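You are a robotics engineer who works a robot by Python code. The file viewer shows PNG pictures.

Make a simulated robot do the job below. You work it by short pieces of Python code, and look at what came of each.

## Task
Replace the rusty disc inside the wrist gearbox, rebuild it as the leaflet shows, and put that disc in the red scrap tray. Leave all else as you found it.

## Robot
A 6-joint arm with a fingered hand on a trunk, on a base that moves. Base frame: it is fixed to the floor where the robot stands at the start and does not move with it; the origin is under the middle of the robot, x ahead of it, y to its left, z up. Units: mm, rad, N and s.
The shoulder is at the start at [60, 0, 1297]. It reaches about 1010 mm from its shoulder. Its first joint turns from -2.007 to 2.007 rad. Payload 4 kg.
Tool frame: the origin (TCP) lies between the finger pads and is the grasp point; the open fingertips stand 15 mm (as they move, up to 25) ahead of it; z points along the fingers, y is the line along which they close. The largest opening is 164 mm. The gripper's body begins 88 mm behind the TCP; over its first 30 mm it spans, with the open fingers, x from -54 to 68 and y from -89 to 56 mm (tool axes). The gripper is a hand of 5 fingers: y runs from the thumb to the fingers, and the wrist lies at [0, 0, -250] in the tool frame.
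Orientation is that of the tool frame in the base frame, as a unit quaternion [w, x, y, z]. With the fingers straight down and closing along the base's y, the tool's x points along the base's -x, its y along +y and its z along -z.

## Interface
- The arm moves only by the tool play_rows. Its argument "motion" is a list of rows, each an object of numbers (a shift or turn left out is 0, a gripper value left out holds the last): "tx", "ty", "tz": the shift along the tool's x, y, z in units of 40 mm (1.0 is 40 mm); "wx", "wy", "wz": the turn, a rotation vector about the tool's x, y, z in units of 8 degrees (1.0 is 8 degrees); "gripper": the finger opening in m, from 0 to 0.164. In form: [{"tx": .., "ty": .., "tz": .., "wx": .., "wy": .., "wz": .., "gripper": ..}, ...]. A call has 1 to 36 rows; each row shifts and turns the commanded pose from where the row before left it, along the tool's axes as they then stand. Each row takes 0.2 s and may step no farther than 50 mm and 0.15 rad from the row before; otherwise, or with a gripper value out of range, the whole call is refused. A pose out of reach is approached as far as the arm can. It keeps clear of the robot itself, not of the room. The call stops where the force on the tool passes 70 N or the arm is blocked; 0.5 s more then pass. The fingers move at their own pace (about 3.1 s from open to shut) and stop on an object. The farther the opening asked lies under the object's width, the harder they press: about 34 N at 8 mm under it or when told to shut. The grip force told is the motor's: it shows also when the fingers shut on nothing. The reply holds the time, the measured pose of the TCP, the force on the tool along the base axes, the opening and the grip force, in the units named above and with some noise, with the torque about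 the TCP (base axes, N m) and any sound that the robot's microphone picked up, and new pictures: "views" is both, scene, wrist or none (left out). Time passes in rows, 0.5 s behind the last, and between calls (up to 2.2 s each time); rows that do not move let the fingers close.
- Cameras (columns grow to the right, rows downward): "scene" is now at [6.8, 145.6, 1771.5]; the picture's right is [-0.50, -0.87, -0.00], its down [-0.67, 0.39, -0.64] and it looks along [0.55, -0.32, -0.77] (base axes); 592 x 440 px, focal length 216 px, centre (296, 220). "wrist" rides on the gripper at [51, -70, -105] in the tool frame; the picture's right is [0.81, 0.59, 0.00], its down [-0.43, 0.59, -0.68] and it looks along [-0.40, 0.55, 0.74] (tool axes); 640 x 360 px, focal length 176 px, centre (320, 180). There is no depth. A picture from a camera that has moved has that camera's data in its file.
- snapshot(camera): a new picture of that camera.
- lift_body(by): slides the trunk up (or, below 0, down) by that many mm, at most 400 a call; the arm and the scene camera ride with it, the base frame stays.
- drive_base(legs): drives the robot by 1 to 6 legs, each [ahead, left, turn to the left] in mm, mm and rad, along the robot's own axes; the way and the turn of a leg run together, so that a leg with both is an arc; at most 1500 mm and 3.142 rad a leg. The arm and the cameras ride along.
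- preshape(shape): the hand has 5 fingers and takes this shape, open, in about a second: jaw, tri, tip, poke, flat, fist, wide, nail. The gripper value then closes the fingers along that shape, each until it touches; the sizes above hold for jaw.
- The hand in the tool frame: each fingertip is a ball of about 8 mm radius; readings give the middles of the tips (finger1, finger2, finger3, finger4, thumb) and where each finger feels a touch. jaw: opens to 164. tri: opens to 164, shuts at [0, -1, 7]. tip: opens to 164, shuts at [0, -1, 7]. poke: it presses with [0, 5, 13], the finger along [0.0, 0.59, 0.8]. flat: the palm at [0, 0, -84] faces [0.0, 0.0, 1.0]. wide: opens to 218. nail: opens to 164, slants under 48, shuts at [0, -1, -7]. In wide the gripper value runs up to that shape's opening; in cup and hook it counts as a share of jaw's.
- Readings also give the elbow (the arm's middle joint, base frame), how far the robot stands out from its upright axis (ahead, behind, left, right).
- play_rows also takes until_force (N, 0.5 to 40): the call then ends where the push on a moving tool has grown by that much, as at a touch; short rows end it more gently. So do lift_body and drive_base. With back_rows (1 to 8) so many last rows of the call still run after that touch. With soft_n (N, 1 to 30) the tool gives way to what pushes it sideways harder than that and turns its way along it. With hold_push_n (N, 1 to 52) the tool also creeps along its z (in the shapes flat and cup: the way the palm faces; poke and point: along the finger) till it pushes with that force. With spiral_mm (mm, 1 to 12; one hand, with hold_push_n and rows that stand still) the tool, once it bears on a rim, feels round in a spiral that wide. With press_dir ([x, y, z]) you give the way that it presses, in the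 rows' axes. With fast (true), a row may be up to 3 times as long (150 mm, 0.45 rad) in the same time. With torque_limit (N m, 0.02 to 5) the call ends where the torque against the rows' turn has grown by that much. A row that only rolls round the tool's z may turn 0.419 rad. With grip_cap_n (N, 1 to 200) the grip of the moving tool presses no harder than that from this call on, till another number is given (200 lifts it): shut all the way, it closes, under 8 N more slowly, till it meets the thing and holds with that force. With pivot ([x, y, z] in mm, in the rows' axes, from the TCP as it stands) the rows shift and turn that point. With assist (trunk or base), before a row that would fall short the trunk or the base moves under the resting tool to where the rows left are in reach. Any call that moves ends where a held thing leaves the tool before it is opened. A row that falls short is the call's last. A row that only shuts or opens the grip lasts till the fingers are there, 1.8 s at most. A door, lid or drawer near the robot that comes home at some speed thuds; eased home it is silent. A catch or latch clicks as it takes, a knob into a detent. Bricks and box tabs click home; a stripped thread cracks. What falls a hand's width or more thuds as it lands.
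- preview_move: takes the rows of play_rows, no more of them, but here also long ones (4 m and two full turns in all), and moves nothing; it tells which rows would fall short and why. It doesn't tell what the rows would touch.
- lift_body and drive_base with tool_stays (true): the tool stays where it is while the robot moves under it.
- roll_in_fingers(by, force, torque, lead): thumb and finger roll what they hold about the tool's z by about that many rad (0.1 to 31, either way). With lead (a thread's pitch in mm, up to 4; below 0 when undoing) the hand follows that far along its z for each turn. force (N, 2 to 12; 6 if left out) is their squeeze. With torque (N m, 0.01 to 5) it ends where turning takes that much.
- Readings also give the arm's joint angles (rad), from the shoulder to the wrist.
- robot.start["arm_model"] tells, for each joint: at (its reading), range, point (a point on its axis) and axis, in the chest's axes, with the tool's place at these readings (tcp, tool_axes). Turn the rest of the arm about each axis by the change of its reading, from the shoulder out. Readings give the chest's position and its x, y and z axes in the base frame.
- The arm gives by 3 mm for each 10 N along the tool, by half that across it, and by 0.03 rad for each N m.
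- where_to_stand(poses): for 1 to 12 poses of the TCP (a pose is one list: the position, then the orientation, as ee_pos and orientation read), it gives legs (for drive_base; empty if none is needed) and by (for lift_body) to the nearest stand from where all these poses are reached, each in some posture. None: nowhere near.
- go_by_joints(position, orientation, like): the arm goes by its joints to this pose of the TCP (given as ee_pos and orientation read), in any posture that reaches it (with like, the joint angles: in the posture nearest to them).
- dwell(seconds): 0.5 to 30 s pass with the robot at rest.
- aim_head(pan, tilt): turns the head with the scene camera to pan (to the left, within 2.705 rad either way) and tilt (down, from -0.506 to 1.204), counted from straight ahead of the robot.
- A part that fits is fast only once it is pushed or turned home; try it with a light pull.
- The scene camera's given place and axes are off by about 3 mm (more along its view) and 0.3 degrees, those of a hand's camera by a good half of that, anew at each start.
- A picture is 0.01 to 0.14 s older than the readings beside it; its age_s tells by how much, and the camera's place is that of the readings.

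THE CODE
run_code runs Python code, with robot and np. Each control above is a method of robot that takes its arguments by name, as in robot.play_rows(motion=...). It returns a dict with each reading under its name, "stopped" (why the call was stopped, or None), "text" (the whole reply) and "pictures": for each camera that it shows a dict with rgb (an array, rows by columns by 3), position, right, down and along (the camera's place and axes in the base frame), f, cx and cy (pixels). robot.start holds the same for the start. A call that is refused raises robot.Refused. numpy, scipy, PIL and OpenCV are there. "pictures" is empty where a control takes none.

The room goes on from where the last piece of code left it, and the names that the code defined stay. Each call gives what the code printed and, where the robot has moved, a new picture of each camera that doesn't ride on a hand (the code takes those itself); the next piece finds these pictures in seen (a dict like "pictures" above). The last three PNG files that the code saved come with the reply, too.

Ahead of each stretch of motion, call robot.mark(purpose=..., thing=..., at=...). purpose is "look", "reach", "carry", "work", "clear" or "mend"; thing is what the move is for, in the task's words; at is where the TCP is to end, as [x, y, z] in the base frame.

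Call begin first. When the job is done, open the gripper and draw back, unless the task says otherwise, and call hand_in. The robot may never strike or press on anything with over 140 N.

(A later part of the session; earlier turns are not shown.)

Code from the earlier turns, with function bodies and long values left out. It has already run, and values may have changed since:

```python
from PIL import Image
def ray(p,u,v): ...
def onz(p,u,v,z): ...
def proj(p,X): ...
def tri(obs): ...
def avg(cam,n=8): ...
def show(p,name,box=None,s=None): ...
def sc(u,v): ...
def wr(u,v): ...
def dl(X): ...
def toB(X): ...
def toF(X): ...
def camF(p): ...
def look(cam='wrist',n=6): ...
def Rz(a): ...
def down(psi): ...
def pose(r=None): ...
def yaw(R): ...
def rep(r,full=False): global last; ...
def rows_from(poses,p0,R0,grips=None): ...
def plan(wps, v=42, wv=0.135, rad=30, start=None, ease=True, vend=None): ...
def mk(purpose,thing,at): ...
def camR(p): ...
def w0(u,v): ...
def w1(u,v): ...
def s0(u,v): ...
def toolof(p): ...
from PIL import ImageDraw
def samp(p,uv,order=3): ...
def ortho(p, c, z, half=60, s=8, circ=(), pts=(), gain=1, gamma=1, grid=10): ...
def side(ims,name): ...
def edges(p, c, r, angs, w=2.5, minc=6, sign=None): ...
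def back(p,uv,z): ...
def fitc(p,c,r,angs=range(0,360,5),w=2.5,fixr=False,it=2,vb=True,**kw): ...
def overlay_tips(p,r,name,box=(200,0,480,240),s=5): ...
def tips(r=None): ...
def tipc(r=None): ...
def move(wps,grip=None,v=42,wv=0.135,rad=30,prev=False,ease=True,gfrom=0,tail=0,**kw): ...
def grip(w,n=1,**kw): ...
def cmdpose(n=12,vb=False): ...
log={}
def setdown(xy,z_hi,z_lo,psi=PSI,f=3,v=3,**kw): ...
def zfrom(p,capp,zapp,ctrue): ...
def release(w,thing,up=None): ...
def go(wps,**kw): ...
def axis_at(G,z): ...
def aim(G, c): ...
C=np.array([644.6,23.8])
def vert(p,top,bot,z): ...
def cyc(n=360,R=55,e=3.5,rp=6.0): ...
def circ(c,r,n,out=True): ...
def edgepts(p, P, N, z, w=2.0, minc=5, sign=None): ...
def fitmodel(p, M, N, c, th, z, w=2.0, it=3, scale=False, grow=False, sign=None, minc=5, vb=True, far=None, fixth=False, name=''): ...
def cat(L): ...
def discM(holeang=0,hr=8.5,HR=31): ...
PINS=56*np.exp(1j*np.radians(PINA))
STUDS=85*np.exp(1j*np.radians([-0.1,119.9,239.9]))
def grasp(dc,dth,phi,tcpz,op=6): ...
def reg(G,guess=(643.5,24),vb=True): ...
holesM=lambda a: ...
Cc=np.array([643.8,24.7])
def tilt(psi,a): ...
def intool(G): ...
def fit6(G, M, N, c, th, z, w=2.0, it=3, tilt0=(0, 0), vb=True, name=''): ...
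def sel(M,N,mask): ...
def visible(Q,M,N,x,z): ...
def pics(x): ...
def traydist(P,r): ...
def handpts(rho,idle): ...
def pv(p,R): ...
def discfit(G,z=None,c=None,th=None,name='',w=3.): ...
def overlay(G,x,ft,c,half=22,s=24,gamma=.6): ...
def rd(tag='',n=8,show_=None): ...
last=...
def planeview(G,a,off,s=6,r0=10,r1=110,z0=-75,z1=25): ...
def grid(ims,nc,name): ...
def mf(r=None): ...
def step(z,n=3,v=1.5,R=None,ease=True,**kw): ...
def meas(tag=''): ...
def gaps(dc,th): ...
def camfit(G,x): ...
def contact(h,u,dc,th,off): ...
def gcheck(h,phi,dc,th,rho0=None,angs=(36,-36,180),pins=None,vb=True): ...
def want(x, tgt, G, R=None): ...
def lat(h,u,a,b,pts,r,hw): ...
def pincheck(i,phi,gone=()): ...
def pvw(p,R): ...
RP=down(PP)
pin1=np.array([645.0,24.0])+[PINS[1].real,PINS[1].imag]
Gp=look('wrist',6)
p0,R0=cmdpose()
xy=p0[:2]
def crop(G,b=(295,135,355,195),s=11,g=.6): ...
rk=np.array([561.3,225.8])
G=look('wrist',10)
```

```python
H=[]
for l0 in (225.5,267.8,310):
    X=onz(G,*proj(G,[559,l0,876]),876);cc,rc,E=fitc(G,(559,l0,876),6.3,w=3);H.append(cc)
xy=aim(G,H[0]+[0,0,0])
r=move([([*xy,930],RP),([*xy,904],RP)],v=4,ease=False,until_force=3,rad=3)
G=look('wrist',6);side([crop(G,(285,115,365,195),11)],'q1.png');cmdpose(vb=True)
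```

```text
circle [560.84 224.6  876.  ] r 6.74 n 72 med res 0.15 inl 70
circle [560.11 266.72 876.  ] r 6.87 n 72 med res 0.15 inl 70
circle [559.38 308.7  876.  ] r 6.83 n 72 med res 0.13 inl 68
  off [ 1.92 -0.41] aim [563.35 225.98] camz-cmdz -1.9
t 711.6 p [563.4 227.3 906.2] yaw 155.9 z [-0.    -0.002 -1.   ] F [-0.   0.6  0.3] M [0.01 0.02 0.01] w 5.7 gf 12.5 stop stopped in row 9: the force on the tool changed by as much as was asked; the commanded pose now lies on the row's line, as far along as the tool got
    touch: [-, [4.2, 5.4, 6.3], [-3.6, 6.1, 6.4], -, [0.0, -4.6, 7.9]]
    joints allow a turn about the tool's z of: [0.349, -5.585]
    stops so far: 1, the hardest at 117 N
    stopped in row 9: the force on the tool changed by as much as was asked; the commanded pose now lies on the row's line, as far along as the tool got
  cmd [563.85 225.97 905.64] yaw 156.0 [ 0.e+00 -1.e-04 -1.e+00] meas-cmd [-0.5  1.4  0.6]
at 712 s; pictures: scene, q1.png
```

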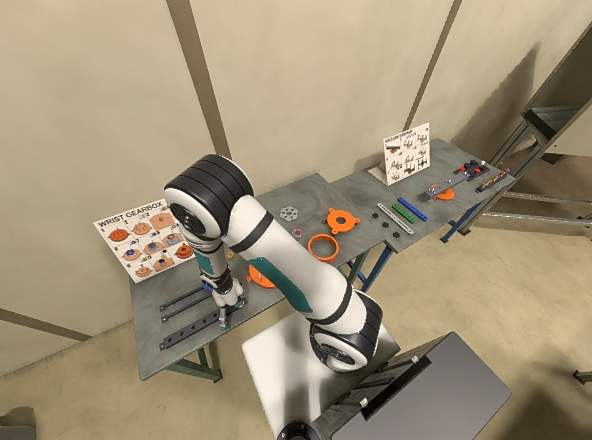

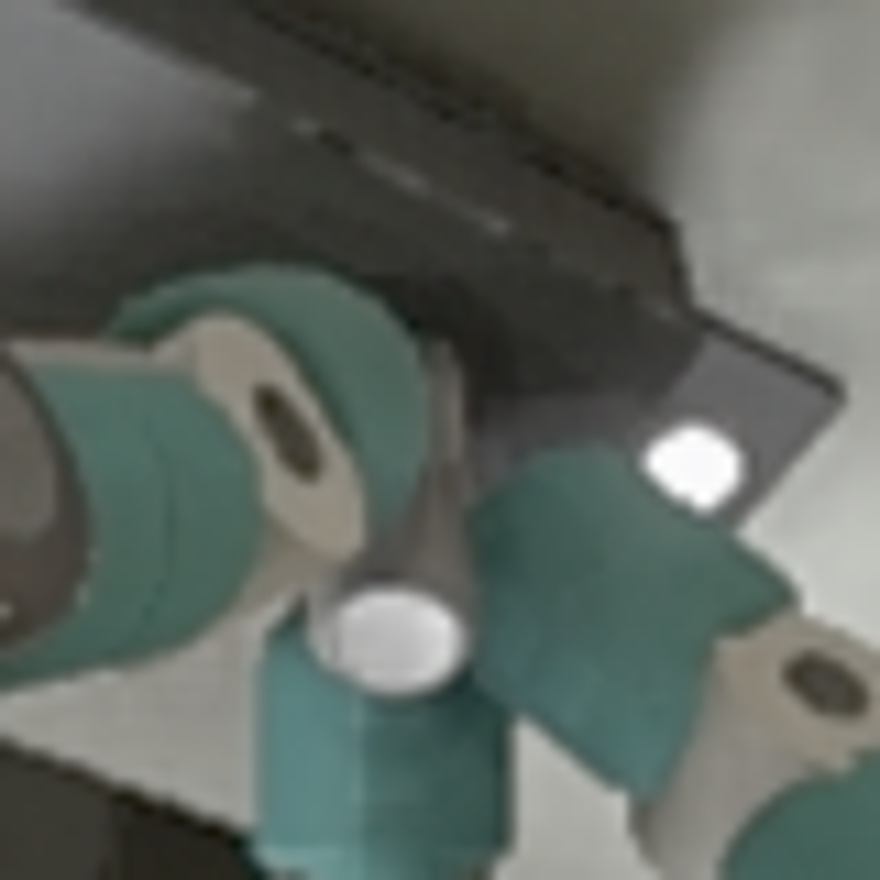

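```python
log['pinA_set']=(G,cmdpose(),dict(last));p0,_=cmdpose();rkA=p0.copy()
mk('clear','pin',[*p0[:2],940]);r=grip(24,2)
mk('reach','pin',[*pin1,912])
r=go([([*p0[:2],966],RP),([*(pin1+[0,-0.5]),968],RP),([*(pin1+[0,-0.5]),938],RP)],v=32,rad=14)
G=look('wrist',8);log['pinB0']=G;c=reg(G);show(G,'r2.png',(100,30,500,330),3)
pc=c+[PINS[1].real,PINS[1].imag];cc,rc,E=fitc(G,(*pc,913.5),4.4,w=2);print(pc);xy=aim(G,(pc+cc[:2])/2)
hA=c+[PINS[4].real,PINS[4].imag];side([ortho(G,hA,882.5,20,20,gamma=.7,grid=5,circ=[(*hA,5)])],'q1.png')
```

```text
t 713.5 p [563.4 226.9 905.2] yaw 155.9 z [-0.    -0.002 -1.   ] F [-0.4  0.   0.3] M [ 0.02 -0.   -0.01] w 24.4 gf 0.0 stop None
    mean force: [0.08, 0.09, 0.45]
    joints allow a turn about the tool's z of: [0.349, -5.585]
    stops so far: 1, the hardest at 117 N
  tips centre [562.96 226.58] dia 24.7 z [898.3 899.3 899.5]
t 716.7 p [687.2 -10.7 937.8] yaw 155.9 z [ 0.  0. -1.] F [0.  0.4 0.1] M [ 0.02  0.07 -0.01] w 24.4 gf 0.1 stop None
    joints allow a turn about the tool's z of: [1.047, -4.887]
    stops so far: 1, the hardest at 117 N
pins c [645.63  23.04] th 0.13 s 1.0000 g -0.40 n 60 inl 51 med 0.25 z 913.5 
circle [689.99 -11.44 913.5 ] r 4.37 n 72 med res 0.09 inl 72
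[689.77881098 -11.41444869]
  off [2.34 1.34] aim [691.13 -10.03] camz-cmdz -1.1
at 717 s; pictures: scene, r2.png, q1.png
```

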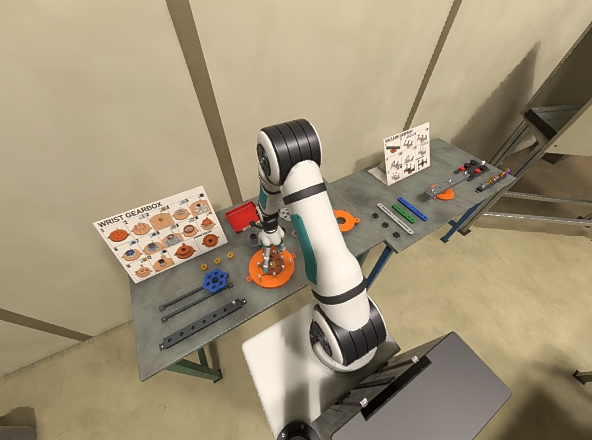

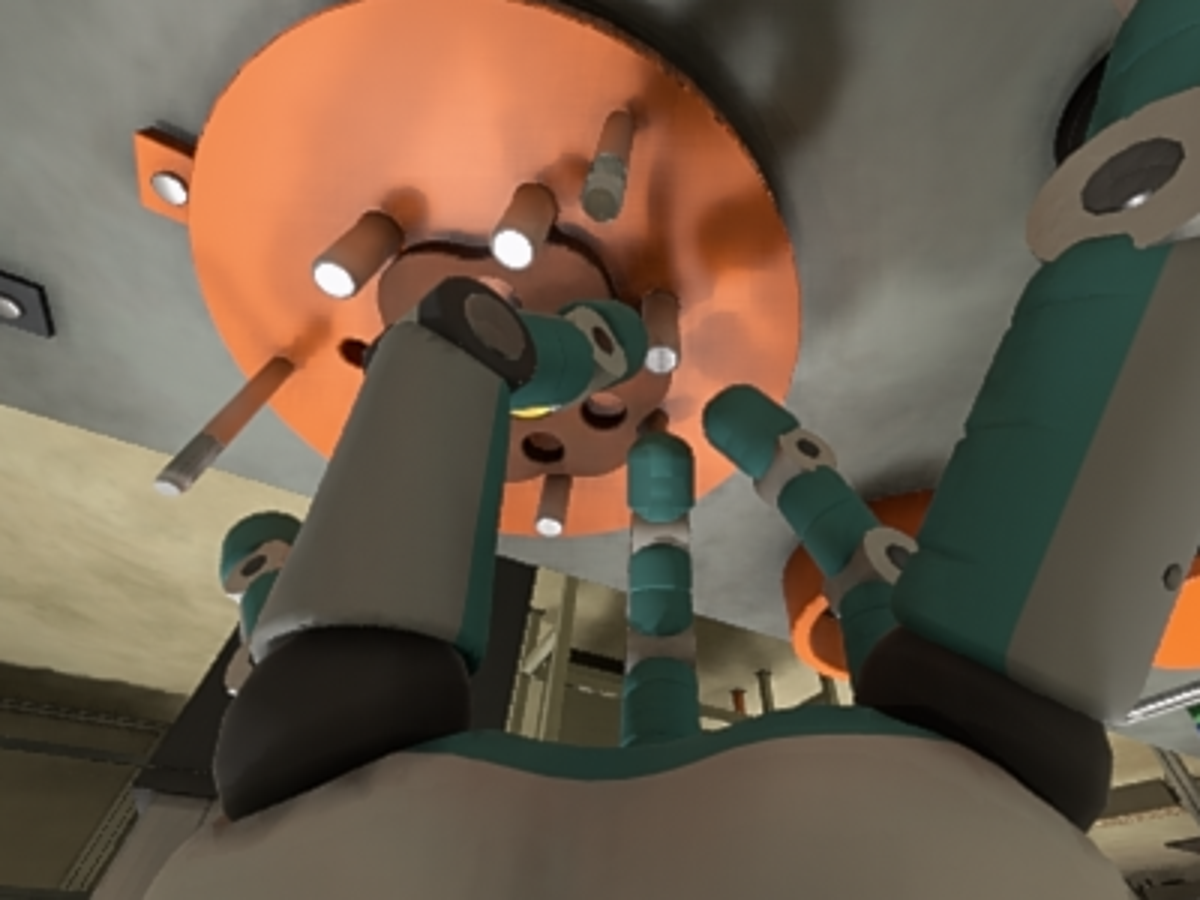

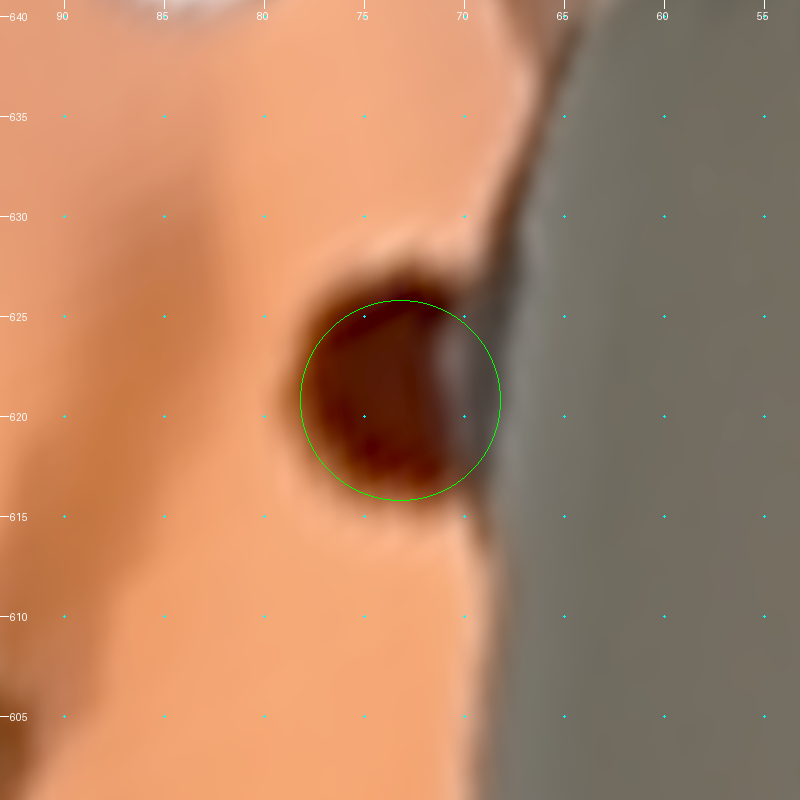

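```python
import inspect
print(xy, rkA, cmdpose())
```

```text
[691.12853957 -10.03396351] [563.89225403 225.97679779 905.70907346] (array([688.77878812, -11.43517487, 937.67737481]), array([[ 9.13733306e-01, -4.06314347e-01, -3.10968918e-04],
       [-4.06314396e-01, -9.13733330e-01, -1.14492968e-04],
       [-2.37622529e-04,  2.30967186e-04, -9.99999945e-01]]))
at 717 s; pictures: scene
```

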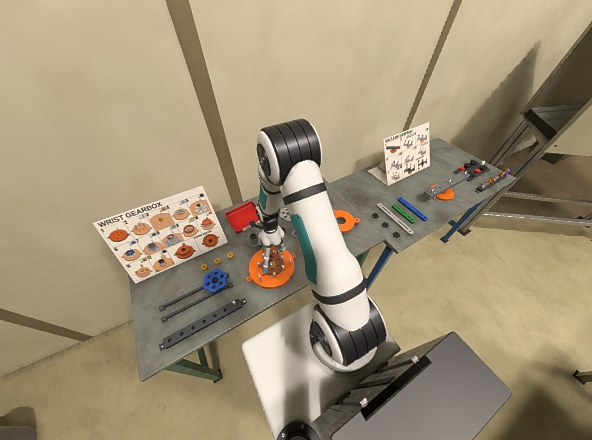

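```python
mk('reach','ring pin that is in the way of the rusty disc',[*xy,912])
r=move([([*xy,912],RP)],v=5,ease=False,until_force=4)
if not r['stopped']:
    r=grip(0,3,grip_cap_n=12)
G=look('wrist',6);show(G,'pb_a1.png')
```

```text
t 718.3 p [691.7  -9.6 912.7] yaw 155.9 z [-0.    -0.002 -1.   ] F [ 0.2 -0.3  0.3] M [ 0.02 -0.01  0.01] w 24.4 gf 0.1 stop None
    joints allow a turn about the tool's z of: [1.047, -4.887]
    stops so far: 1, the hardest at 117 N
t 720.2 p [691.5  -9.6 912.7] yaw 155.9 z [-0.    -0.002 -1.   ] F [ 0.3 -0.4  0.2] M [-0.02 -0.04  0.02] w 8.0 gf 12.0 stop None
    mean force: [0.05, 0.01, 0.36]
    touch: [-, [2.5, 5.0, 7.0], [-4.2, 5.3, 7.2], -, [-0.5, -6.5, 5.9]]
    joints allow a turn about the tool's z of: [1.047, -4.887]
    stops so far: 1, the hardest at 117 N
  tips centre [690.1   -9.13] dia 7.8 z [905.3 907.1 906.5]
at 720 s; pictures: scene, pb_a1.png
```

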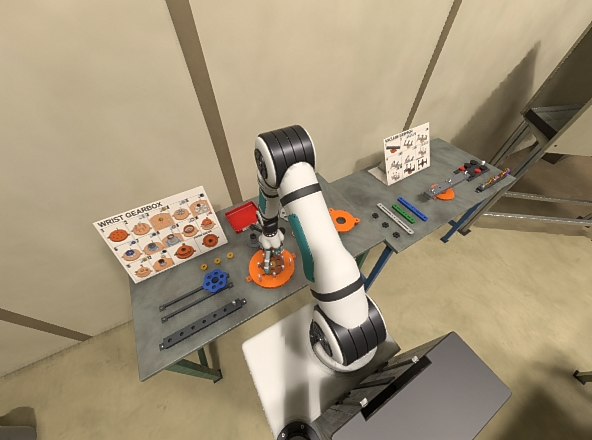

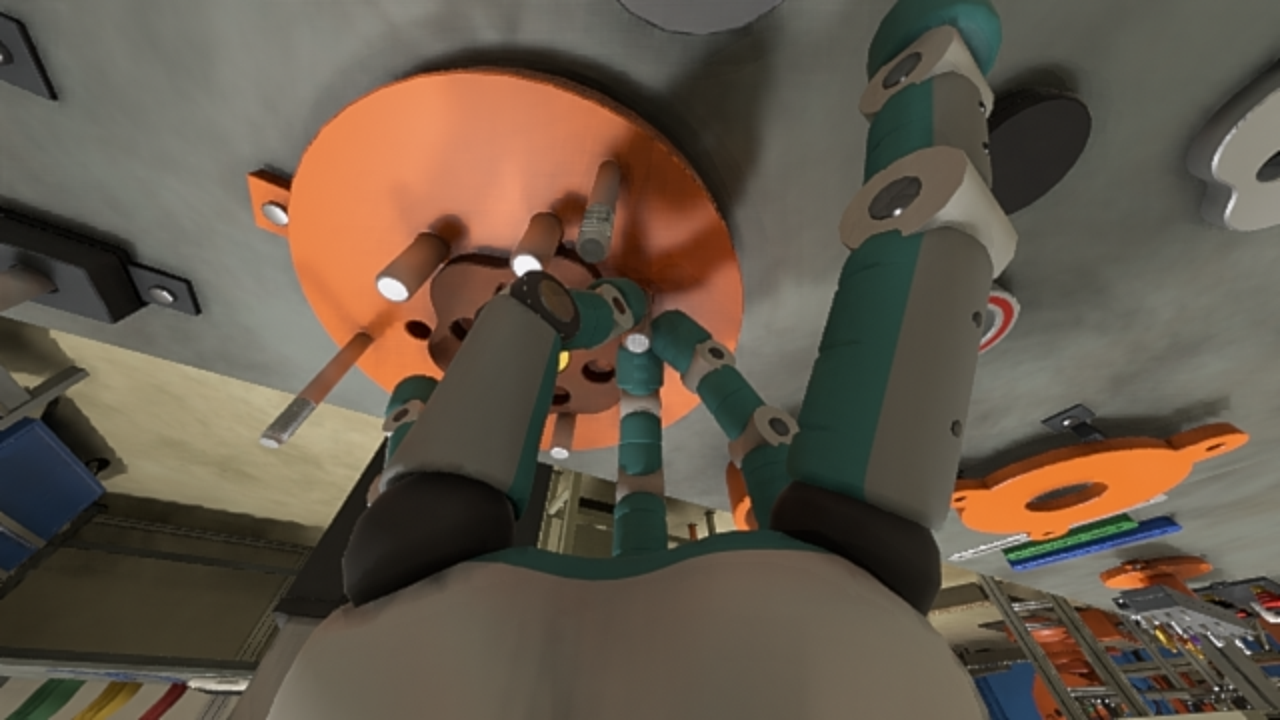

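```python
pinB_cmd=np.array([*xy,912.]);log['pinB_grip']=last
print(np.array(last['fingertips']))
mk('carry','ring pin to the pin rack',[563.1,268.1,905.6])
r=move([([*xy,930],RP),([*xy,968],RP)],v=12)
G=look('wrist',8);show(G,'pb_a2.png');crop(G,(290,140,350,200)).save('pb_a2c.png')
print(np.array(last['fingertips']))
```

```text
[[ 97.5 -32.3   0.2]
 [  6.8   8.7   7.4]
 [ -7.4  10.5   5.6]
 [-97.1 -30.9   1.4]
 [  0.7 -11.5   6.2]]
t 722.0 p [689.7 -10.2 967.2] yaw 155.9 z [-0.    -0.002 -1.   ] F [ 0.5 -0.1  0.1] M [0.02 0.01 0.02] w 7.1 gf 12.2 stop None
    touch: [-, [2.3, 3.7, 4.9], [-5.7, 6.2, 5.4], -, [0.2, -4.9, 3.7]]
    joints allow a turn about the tool's z of: [1.047, -4.887]
    stops so far: 1, the hardest at 117 N
[[ 90.1 -29.3   5.4]
 [  4.1   4.1   4.4]
 [ -5.8   7.8   4.7]
 [-89.  -29.    6.2]
 [ -0.2  -7.3   2.8]]
at 722 s; pictures: scene, pb_a2.png, pb_a2c.png
```

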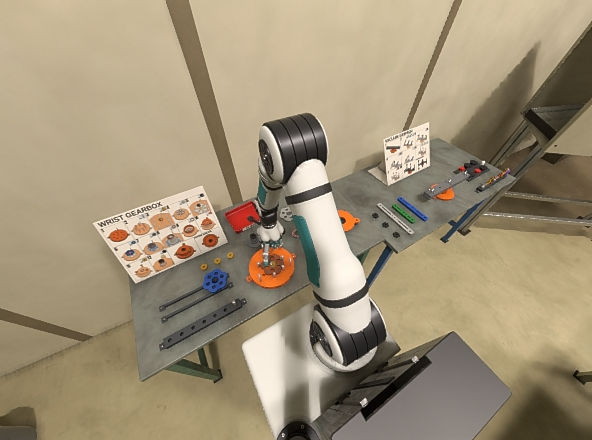

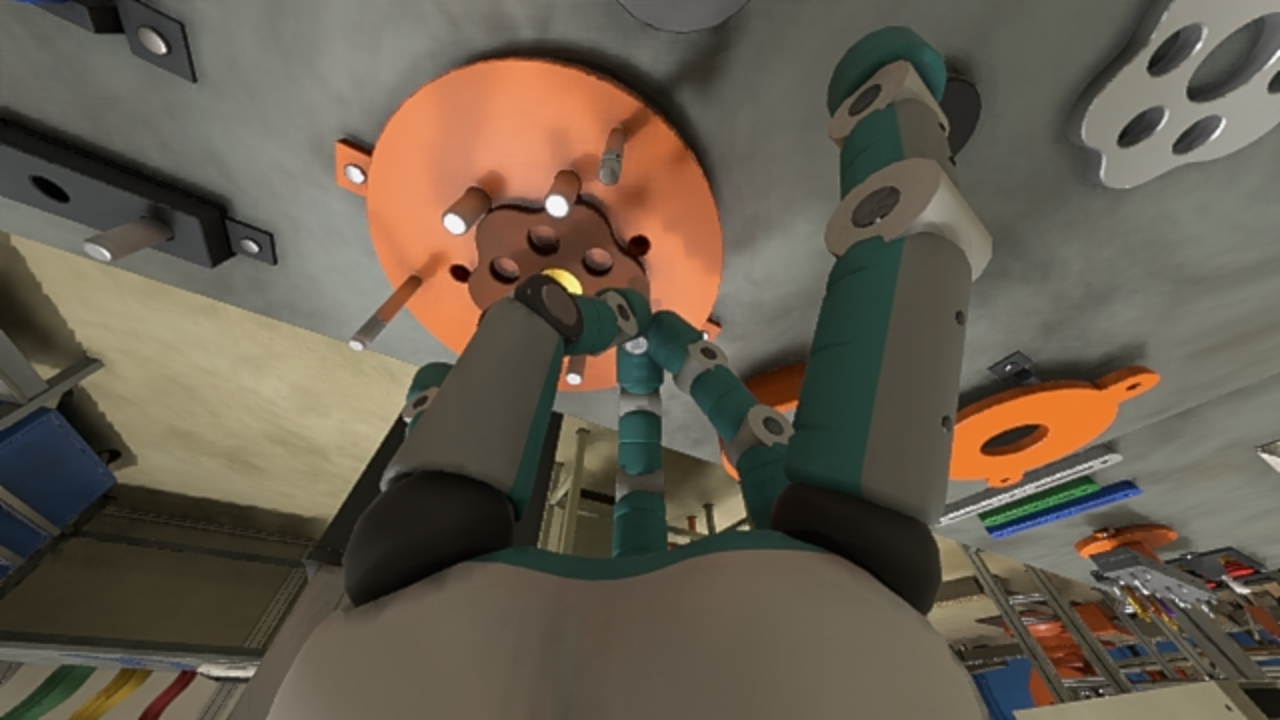

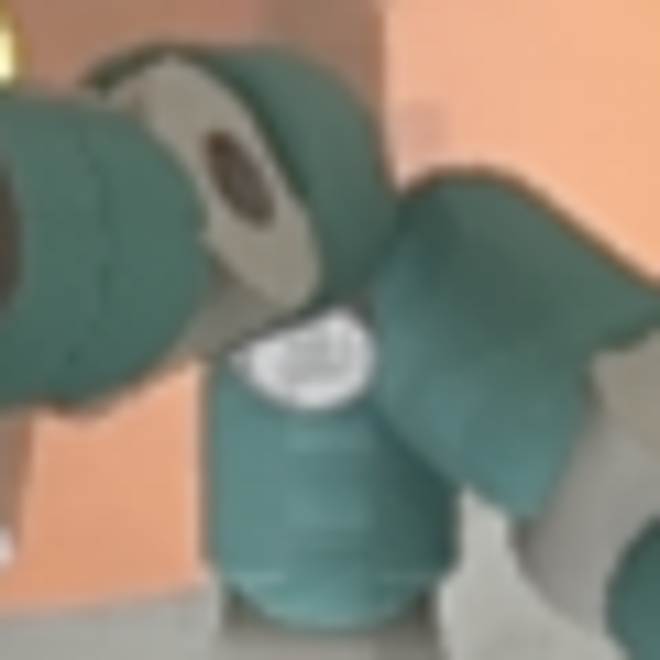

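```python
xy=np.array([563.0,310.1])
mk('carry','ring pin to the pin rack',[*xy,905.6])
r=move([([640,110,972],RP),([566,300,968],RP),([*xy,940],RP)],v=36,rad=25)
G=look('wrist',8);show(G,'pb_a3.png')
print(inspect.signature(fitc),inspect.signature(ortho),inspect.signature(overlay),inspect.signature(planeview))
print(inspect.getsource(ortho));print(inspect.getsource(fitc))
```

```text
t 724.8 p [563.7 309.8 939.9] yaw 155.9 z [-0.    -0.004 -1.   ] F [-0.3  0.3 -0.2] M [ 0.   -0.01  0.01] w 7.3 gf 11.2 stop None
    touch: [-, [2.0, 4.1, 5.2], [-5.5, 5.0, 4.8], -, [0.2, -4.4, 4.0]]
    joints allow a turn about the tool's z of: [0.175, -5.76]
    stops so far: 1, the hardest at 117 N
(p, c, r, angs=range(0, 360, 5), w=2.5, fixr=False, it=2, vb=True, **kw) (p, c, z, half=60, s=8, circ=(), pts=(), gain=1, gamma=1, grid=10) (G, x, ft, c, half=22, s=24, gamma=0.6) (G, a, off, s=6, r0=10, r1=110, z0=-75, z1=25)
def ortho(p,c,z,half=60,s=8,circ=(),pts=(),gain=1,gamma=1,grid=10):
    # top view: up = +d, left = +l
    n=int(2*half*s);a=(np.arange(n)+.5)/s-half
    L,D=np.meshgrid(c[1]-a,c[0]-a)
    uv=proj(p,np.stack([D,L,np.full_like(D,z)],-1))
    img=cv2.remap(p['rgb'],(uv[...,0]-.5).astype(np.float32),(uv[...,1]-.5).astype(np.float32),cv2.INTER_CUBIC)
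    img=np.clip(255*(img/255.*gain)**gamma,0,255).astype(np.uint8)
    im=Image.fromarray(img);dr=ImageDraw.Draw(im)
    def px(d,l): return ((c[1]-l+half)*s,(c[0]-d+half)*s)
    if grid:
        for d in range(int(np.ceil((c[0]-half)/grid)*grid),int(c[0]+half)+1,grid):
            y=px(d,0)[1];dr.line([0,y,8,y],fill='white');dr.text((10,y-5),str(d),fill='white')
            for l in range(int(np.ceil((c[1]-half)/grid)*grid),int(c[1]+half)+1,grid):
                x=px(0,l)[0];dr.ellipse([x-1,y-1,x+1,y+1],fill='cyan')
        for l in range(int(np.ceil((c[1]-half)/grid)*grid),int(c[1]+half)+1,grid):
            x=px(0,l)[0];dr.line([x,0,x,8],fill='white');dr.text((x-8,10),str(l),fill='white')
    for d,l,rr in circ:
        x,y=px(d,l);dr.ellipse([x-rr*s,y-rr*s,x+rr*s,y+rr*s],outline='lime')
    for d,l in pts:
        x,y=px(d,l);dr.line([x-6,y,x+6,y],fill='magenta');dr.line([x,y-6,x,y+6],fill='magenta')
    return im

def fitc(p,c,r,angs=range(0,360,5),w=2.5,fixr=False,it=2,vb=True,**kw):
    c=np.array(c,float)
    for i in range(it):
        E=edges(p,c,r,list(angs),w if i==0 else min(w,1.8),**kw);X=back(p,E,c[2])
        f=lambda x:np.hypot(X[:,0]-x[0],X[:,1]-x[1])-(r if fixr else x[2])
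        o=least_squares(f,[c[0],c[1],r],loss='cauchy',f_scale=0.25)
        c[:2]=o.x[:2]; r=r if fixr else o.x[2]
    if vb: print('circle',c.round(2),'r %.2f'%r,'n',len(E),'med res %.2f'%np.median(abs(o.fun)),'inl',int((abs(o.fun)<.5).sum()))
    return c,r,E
at 725 s; pictures: scene, pb_a3.png
```

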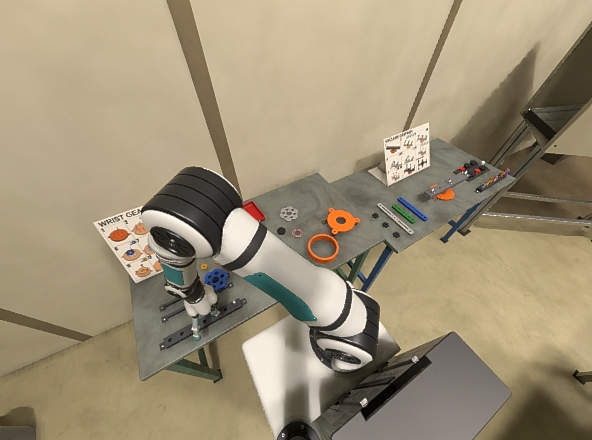

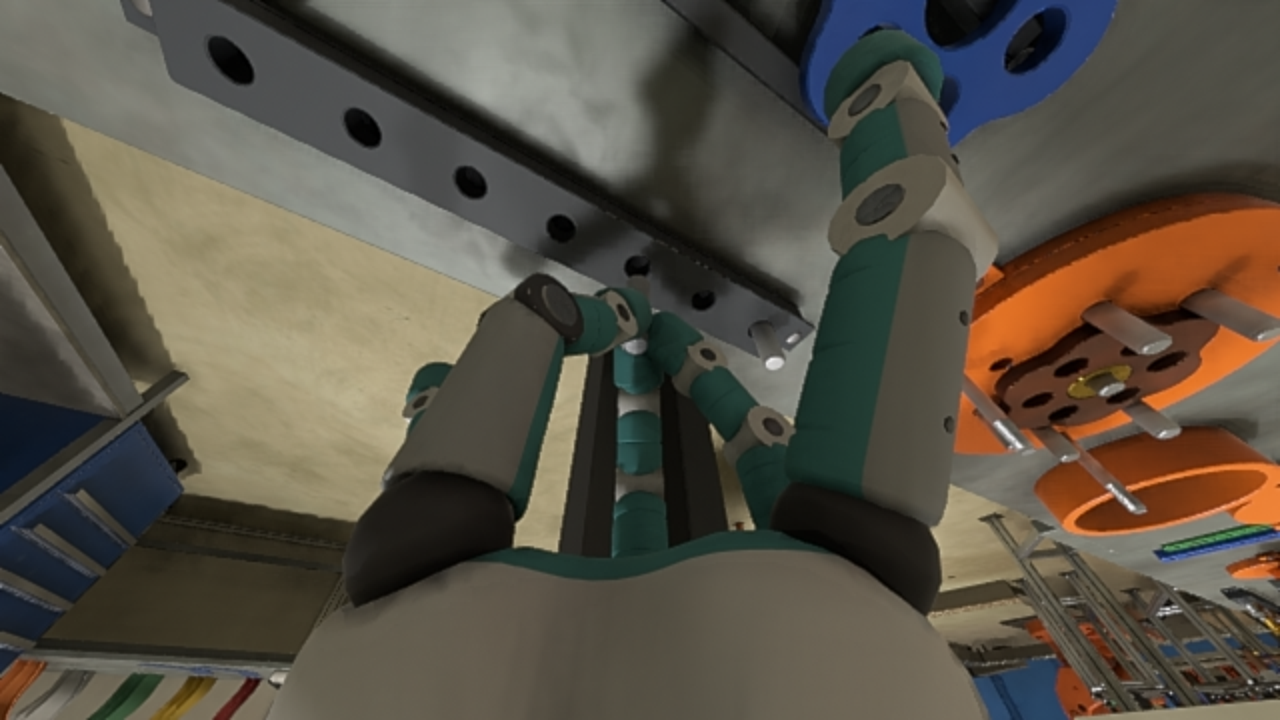

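```python
G=look('wrist',14)
hs=[fitc(G,(560,l,876),6.5,w=2.5)[0] for l in (266.7,350.7,392.7,434.7)]
p,R=toolof(G);print(p)
im=crop(G,(300,118,340,158),22,.5);dr=ImageDraw.Draw(im)
def circ(c,r,col):
    a=np.linspace(0,2*np.pi,40);P=np.array([c[0]+r*np.cos(a),c[1]+r*np.sin(a),np.full(40,c[2])]).T
    uv=(proj(G,P)-[300,118])*22;dr.line([tuple(u) for u in uv],fill=col)
h3=(hs[0]+hs[1])/2;print(h3,aim(G,h3))
circ(h3,6.5,'lime');circ(p+R@[0,0,45],4,'red');circ(p+R@[0,0,40],5,'yellow');circ(p+R@[0,0,20],5,'cyan')
im.save('pb_a4.png')
```

```text
circle [559.4  266.94 876.  ] r 6.75 n 72 med res 0.15 inl 68
circle [557.76 352.01 876.  ] r 6.88 n 72 med res 0.09 inl 72
circle [557.19 394.56 876.  ] r 6.83 n 72 med res 0.13 inl 69
circle [556.65 436.99 876.  ] r 6.68 n 72 med res 0.07 inl 71
[561.86686101 309.93072634 939.37518507]
  off [-3.28 -0.45] aim [559.94 309.99] camz-cmdz -0.9
[558.58292212 309.47702217 876.        ] [559.94494137 309.99163012]
at 725 s; pictures: scene, pb_a4.png
```

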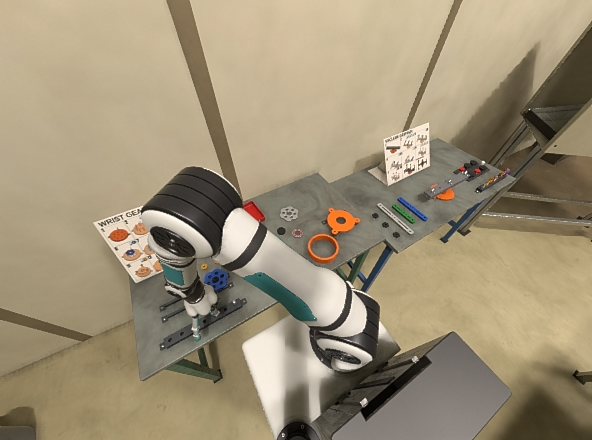

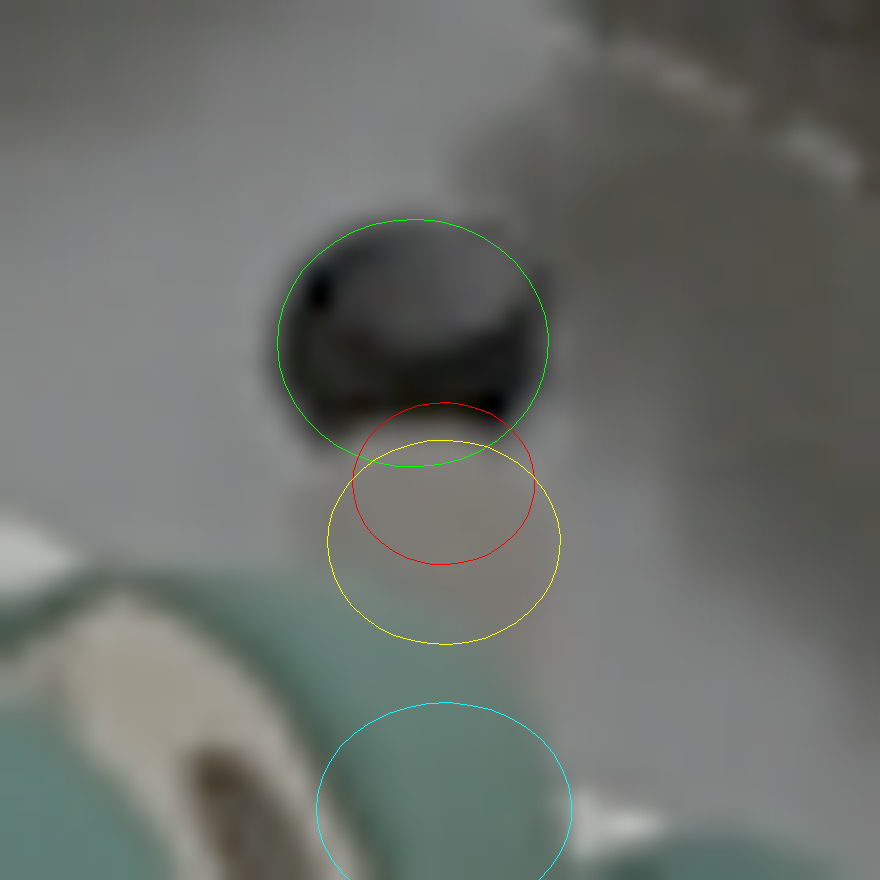

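```python
xy=np.array([561.2,310.3])
r=move([([*xy,926],RP),([*xy,903],RP)],v=4.5,ease=False,until_force=3,rad=4)
G=look('wrist',6);show(G,'pb_a5.png')
```

```text
t 727.3 p [561.1 310.6 907.2] yaw 155.9 z [-0.    -0.002 -1.   ] F [-0.4  0.1  1. ] M [-0.03 -0.01 -0.02] w 7.4 gf 12.0 stop stopped in row 9: the force on the tool changed by as much as was asked; the commanded pose now lies on the row's line, as far along as the tool got
    touch: [-, [0.7, 3.8, 5.6], [-5.0, 4.6, 5.1], -, [0.7, -5.8, 4.1]]
    joints allow a turn about the tool's z of: [0.175, -5.76]
    stops so far: 1, the hardest at 117 N
    stopped in row 9: the force on the tool changed by as much as was asked; the commanded pose now lies on the row's line, as far along as the tool got
at 727 s; pictures: scene, pb_a5.png
```

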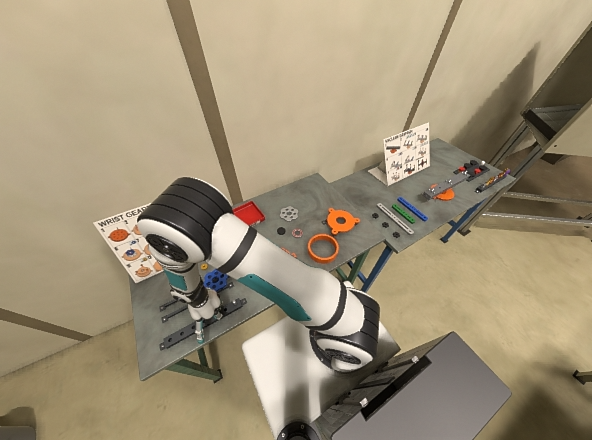

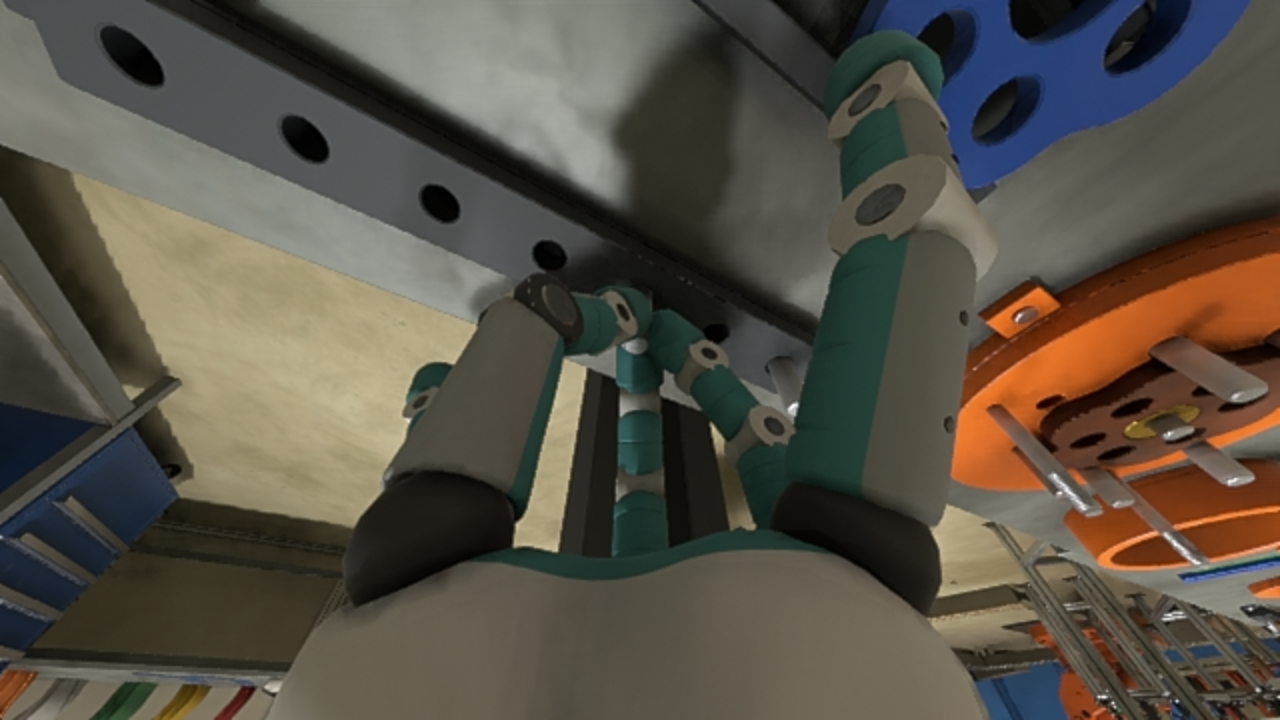

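```python
rkB=cmdpose()[0];print(rkB)
mk('clear','ring pin in the rack',[*xy,945])
r=grip(24,2)
r=go([([*rkB[:2],945],RP)],v=20)
G=look('wrist',8);show(G,'pb_a6.png')
print(PINS,STUDS,rd.c,rd.th,C,Cc)
pins5=PINS[[0,2,3,5,6]]
dc=0-3.9j
res=[]
for phi in np.arange(213,219,.5):
  for hx in np.arange(-3,2,.5):
    for hy in np.arange(-7,-1,.5):
      o=gcheck(hx+1j*hy,phi,dc,5.8,angs=(108,36,-36,-108,180),pins=pins5,vb=False)
      res.append((min(o['pin'].min(),o['stud'].min()),o['rho'].max(),np.ptp(o['rho']),phi,hx,hy))
res=np.array(res);res=res[np.argsort(-res[:,0])];print(res[:25])
```

```text
[561.72545468 310.31102382 907.01680748]
t 728.8 p [561.1 310.6 907.2] yaw 155.9 z [-0.    -0.002 -1.   ] F [0.4 0.3 0.6] M [ 0.01 -0.02 -0.02] w 23.5 gf 0.0 stop None
    mean force: [-0.18, -0.11, 0.38]
    joints allow a turn about the tool's z of: [0.175, -5.76]
    stops so far: 1, the hardest at 117 N
  tips centre [560.5  310.66] dia 23.4 z [899.7 900.5 900.5]
t 729.8 p [561.3 311.7 946. ] yaw 155.9 z [ 0.002 -0.    -1.   ] F [-0.  -0.2 -1. ] M [0.   0.   0.01] w 23.7 gf 0.1 stop None
    joints allow a turn about the tool's z of: [0.175, -5.76]
    stops so far: 1, the hardest at 117 N
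[  0.58641991-55.99692948j  44.14578923-34.45503292j
  54.46247884+13.03220619j  23.76781106+50.70592823j
 -24.82450323+50.1970521j  -54.72346026+11.88877191j
 -43.41453556-35.37199602j] [ 84.99987054 -0.14835291j -42.37145788+73.68622366j
 -42.62841266-73.53787075j] [642.4494698   18.39473464] 5.769023198046527 [644.6  23.8] [643.8  24.7]
[[  2.3  60.2   9.8 216.    1.   -5. ]
 [  2.2  59.7   9.  216.    0.5  -5. ]
 [  2.   60.2  10.2 216.5   1.   -4.5]
 [  2.   59.7   8.6 216.    0.5  -5.5]
 [  2.   59.2   7.7 215.5   0.   -5.5]
 [  2.   60.7  10.7 216.    1.5  -5. ]
 [  1.9  60.3  10.  216.5   1.   -5. ]
 [  1.9  60.2   9.8 215.5   1.   -5. ]
 [  1.9  58.7   7.2 215.5  -0.5  -5. ]
 [  1.9  60.2  10.2 216.    1.   -4.5]
 [  1.9  60.7  11.  216.    1.5  -4.5]
 [  1.9  60.2   9.5 216.    1.   -5.5]
 [  1.9  59.7   8.9 215.5   0.5  -5. ]
 [  1.9  60.2  10.5 216.5   1.   -4. ]
 [  1.9  59.7   9.3 216.    0.5  -4.5]
 [  1.9  58.2   5.9 215.   -1.   -5.5]
 [  1.9  59.2   8.  215.5   0.   -5. ]
 [  1.8  60.7  11.4 216.5   1.5  -4. ]
 [  1.8  59.8   8.4 216.    0.5  -6. ]
 [  1.8  60.3   9.6 216.5   1.   -5.5]
 [  1.8  58.7   6.8 215.5  -0.5  -5.5]
 [  1.8  58.7   6.8 215.   -0.5  -5.5]
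 [  1.8  59.2   8.4 216.    0.   -4.5]
 [  1.7  59.2   8.1 216.    0.   -5. ]
 [  1.7  60.3   9.3 216.5   1.   -6. ]]
at 730 s; pictures: scene, pb_a6.png
```

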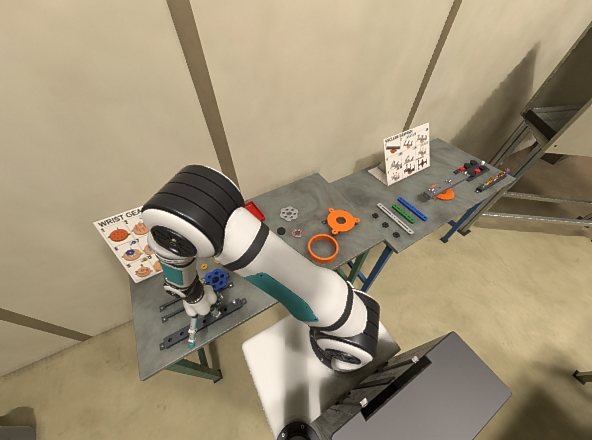

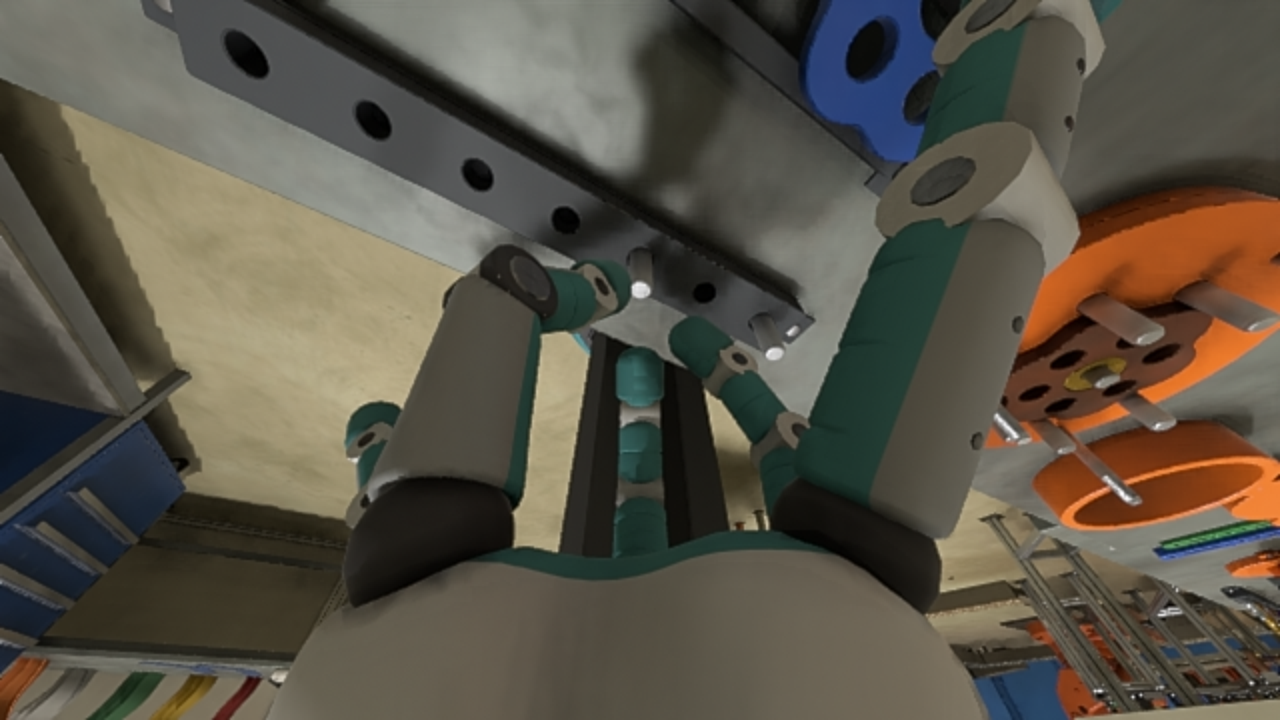

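```python
PJ=-235.0
RJ=tilt(PJ,-0.3)
xy=np.array([643.2,18.7])+np.array([-1.0,-1.6])+ (down(-233.5)@[0.2,-3.4,0])[:2]
print(xy)
mk('reach','rusty disc',[*xy,897])
r=rep(robot.preshape(shape='jaw'))
r=go([([575,260,975],down(-209)),([*xy+[0,12],978],RJ),([*xy,962],RJ)],grip=106,v=36,rad=20,tail=1)
G=look('wrist',10);show(G,'j_a1.png');print(np.array(last['fingertips']))
```

```text
[645.05207788  18.9616261 ]
t 730.7 p [561.2 311.7 945.8] yaw 155.9 z [-0.    -0.002 -1.   ] F [ 0.9 -0.3  0.2] M [-0.02  0.02  0.01] w 152.4 gf 0.1 stop None
    stops so far: 1, the hardest at 117 N
t 733.5 p [643.4  19.8 962.6] yaw 124.8 z [-0.003 -0.003 -1.   ] F [ 0.5 -0.7  0.4] M [ 0.03 -0.01  0.02] w 105.2 gf 0.1 stop None
    joints allow a turn about the tool's z of: [0.349, -5.585]
    stops so far: 1, the hardest at 117 N
[[ 56.4 -19.    7.1]
 [ 34.3  49.5   7. ]
 [-34.8  49.7   7.1]
 [-57.7 -19.1   5.6]
 [ -0.4 -61.4   7.3]]
at 734 s; pictures: scene, j_a1.png
```

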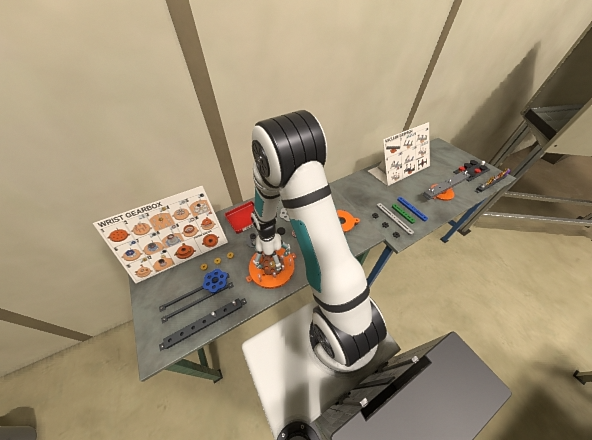

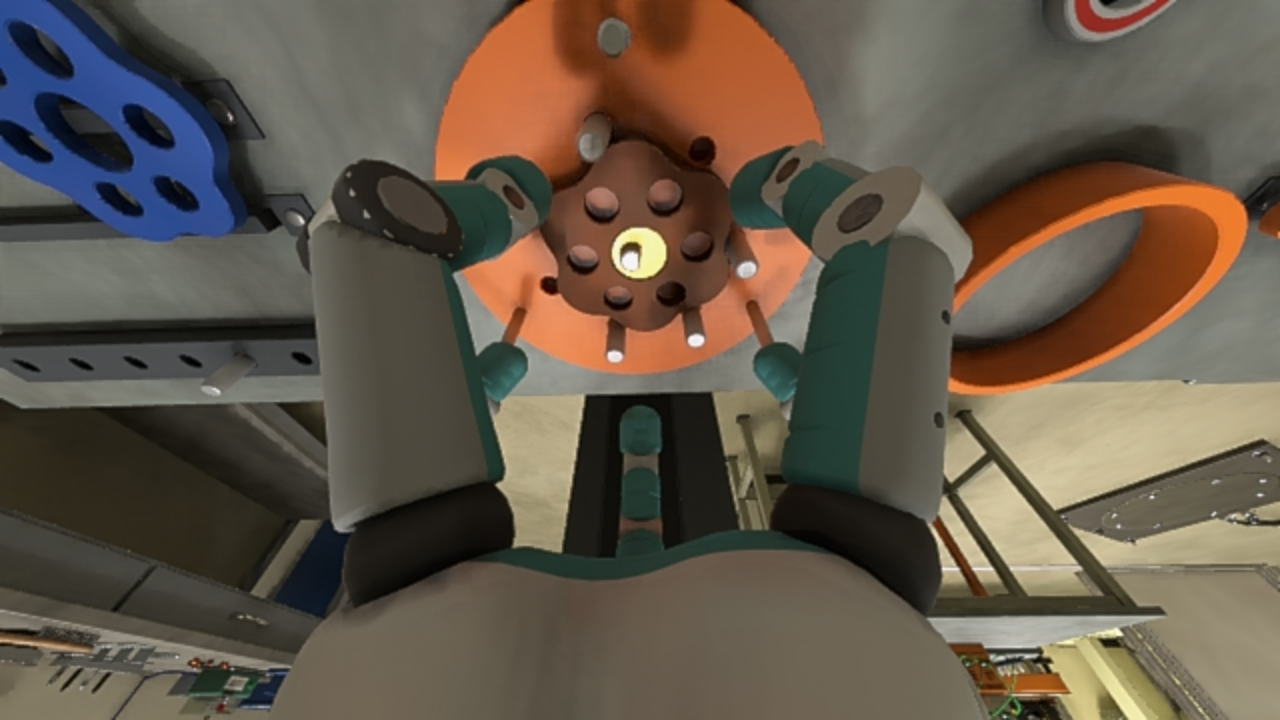

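```python
G,x=meas('hover')
p,R=toolof(G);print('tool',p,yaw(R),R[:,2]);print(cmdpose(vb=True)[0])
```

```text
   >> hover disc in tool [ 0.39 -1.17 70.05] top at f2,f3,th [70.5 70.2 69.7] disc [642.9  17.9 890.7] th 5.3 tilt [ 0.3 -0. ] spread 0.0 r [60.2 60.7 61.4] z [7.  7.1 7.3]
tool [641.86975845  17.75823839 960.78458698] 124.90075398914232 [-0.00216439 -0.00269509 -0.99999403]
  cmd [645.16  18.87 962.02] yaw 124.9 [-0.0041 -0.0033 -1.    ] meas-cmd [-1.7  1.   0.6]
[645.15755922  18.86808713 962.01983706]
at 734 s; pictures: scene
```

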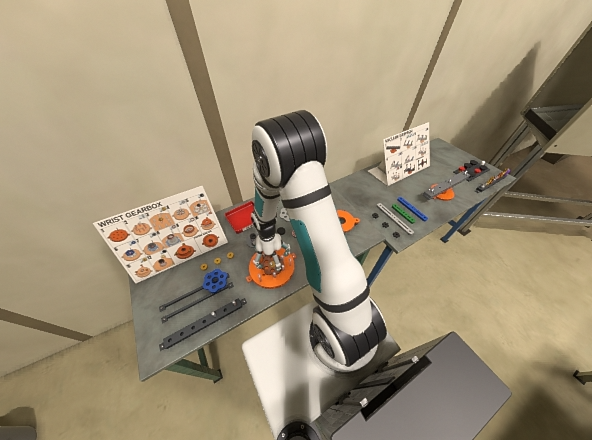

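```python
xy=np.array([644.8,17.5]);R0=RJ
r=move([([*xy,932],RJ)],v=9,until_force=4)
G,x=meas('932');p,R=toolof(G);print('tool',p,yaw(R),R[:,2]);print(cmdpose(vb=True)[0]);print(np.array(last['fingertips']))
show(G,'j_a2.png')
```

```text
t 735.2 p [644.4  17.5 932.9] yaw 124.8 z [-0.003 -0.003 -1.   ] F [-0.4 -0.5  0.3] M [ 0.   -0.01 -0.01] w 105.2 gf 0.0 stop None
    joints allow a turn about the tool's z of: [0.349, -5.585]
    stops so far: 1, the hardest at 117 N
   >> 932 disc in tool [-0.84 -2.17 39.68] top at f2,f3,th [40.  39.9 39.4] disc [644.3  18.3 891.9] th 5.2 tilt [ 0.1 -0.1] spread 0.0 r [60.2 60.7 61.4] z [7.  7.1 7.3]
tool [643.05082047  16.43688686 931.63780888] 124.79181334820292 [-0.00163146 -0.00262463 -0.99999522]
  cmd [644.83  17.52 932.01] yaw 124.9 [-0.0036 -0.0024 -1.    ] meas-cmd [-0.4  0.   0.9]
[644.8288542   17.51839109 932.00888445]
[[ 56.4 -19.    7.1]
 [ 34.3  49.5   7. ]
 [-34.8  49.7   7.1]
 [-57.7 -19.1   5.6]
 [ -0.4 -61.4   7.3]]
at 735 s; pictures: scene, j_a2.png
```

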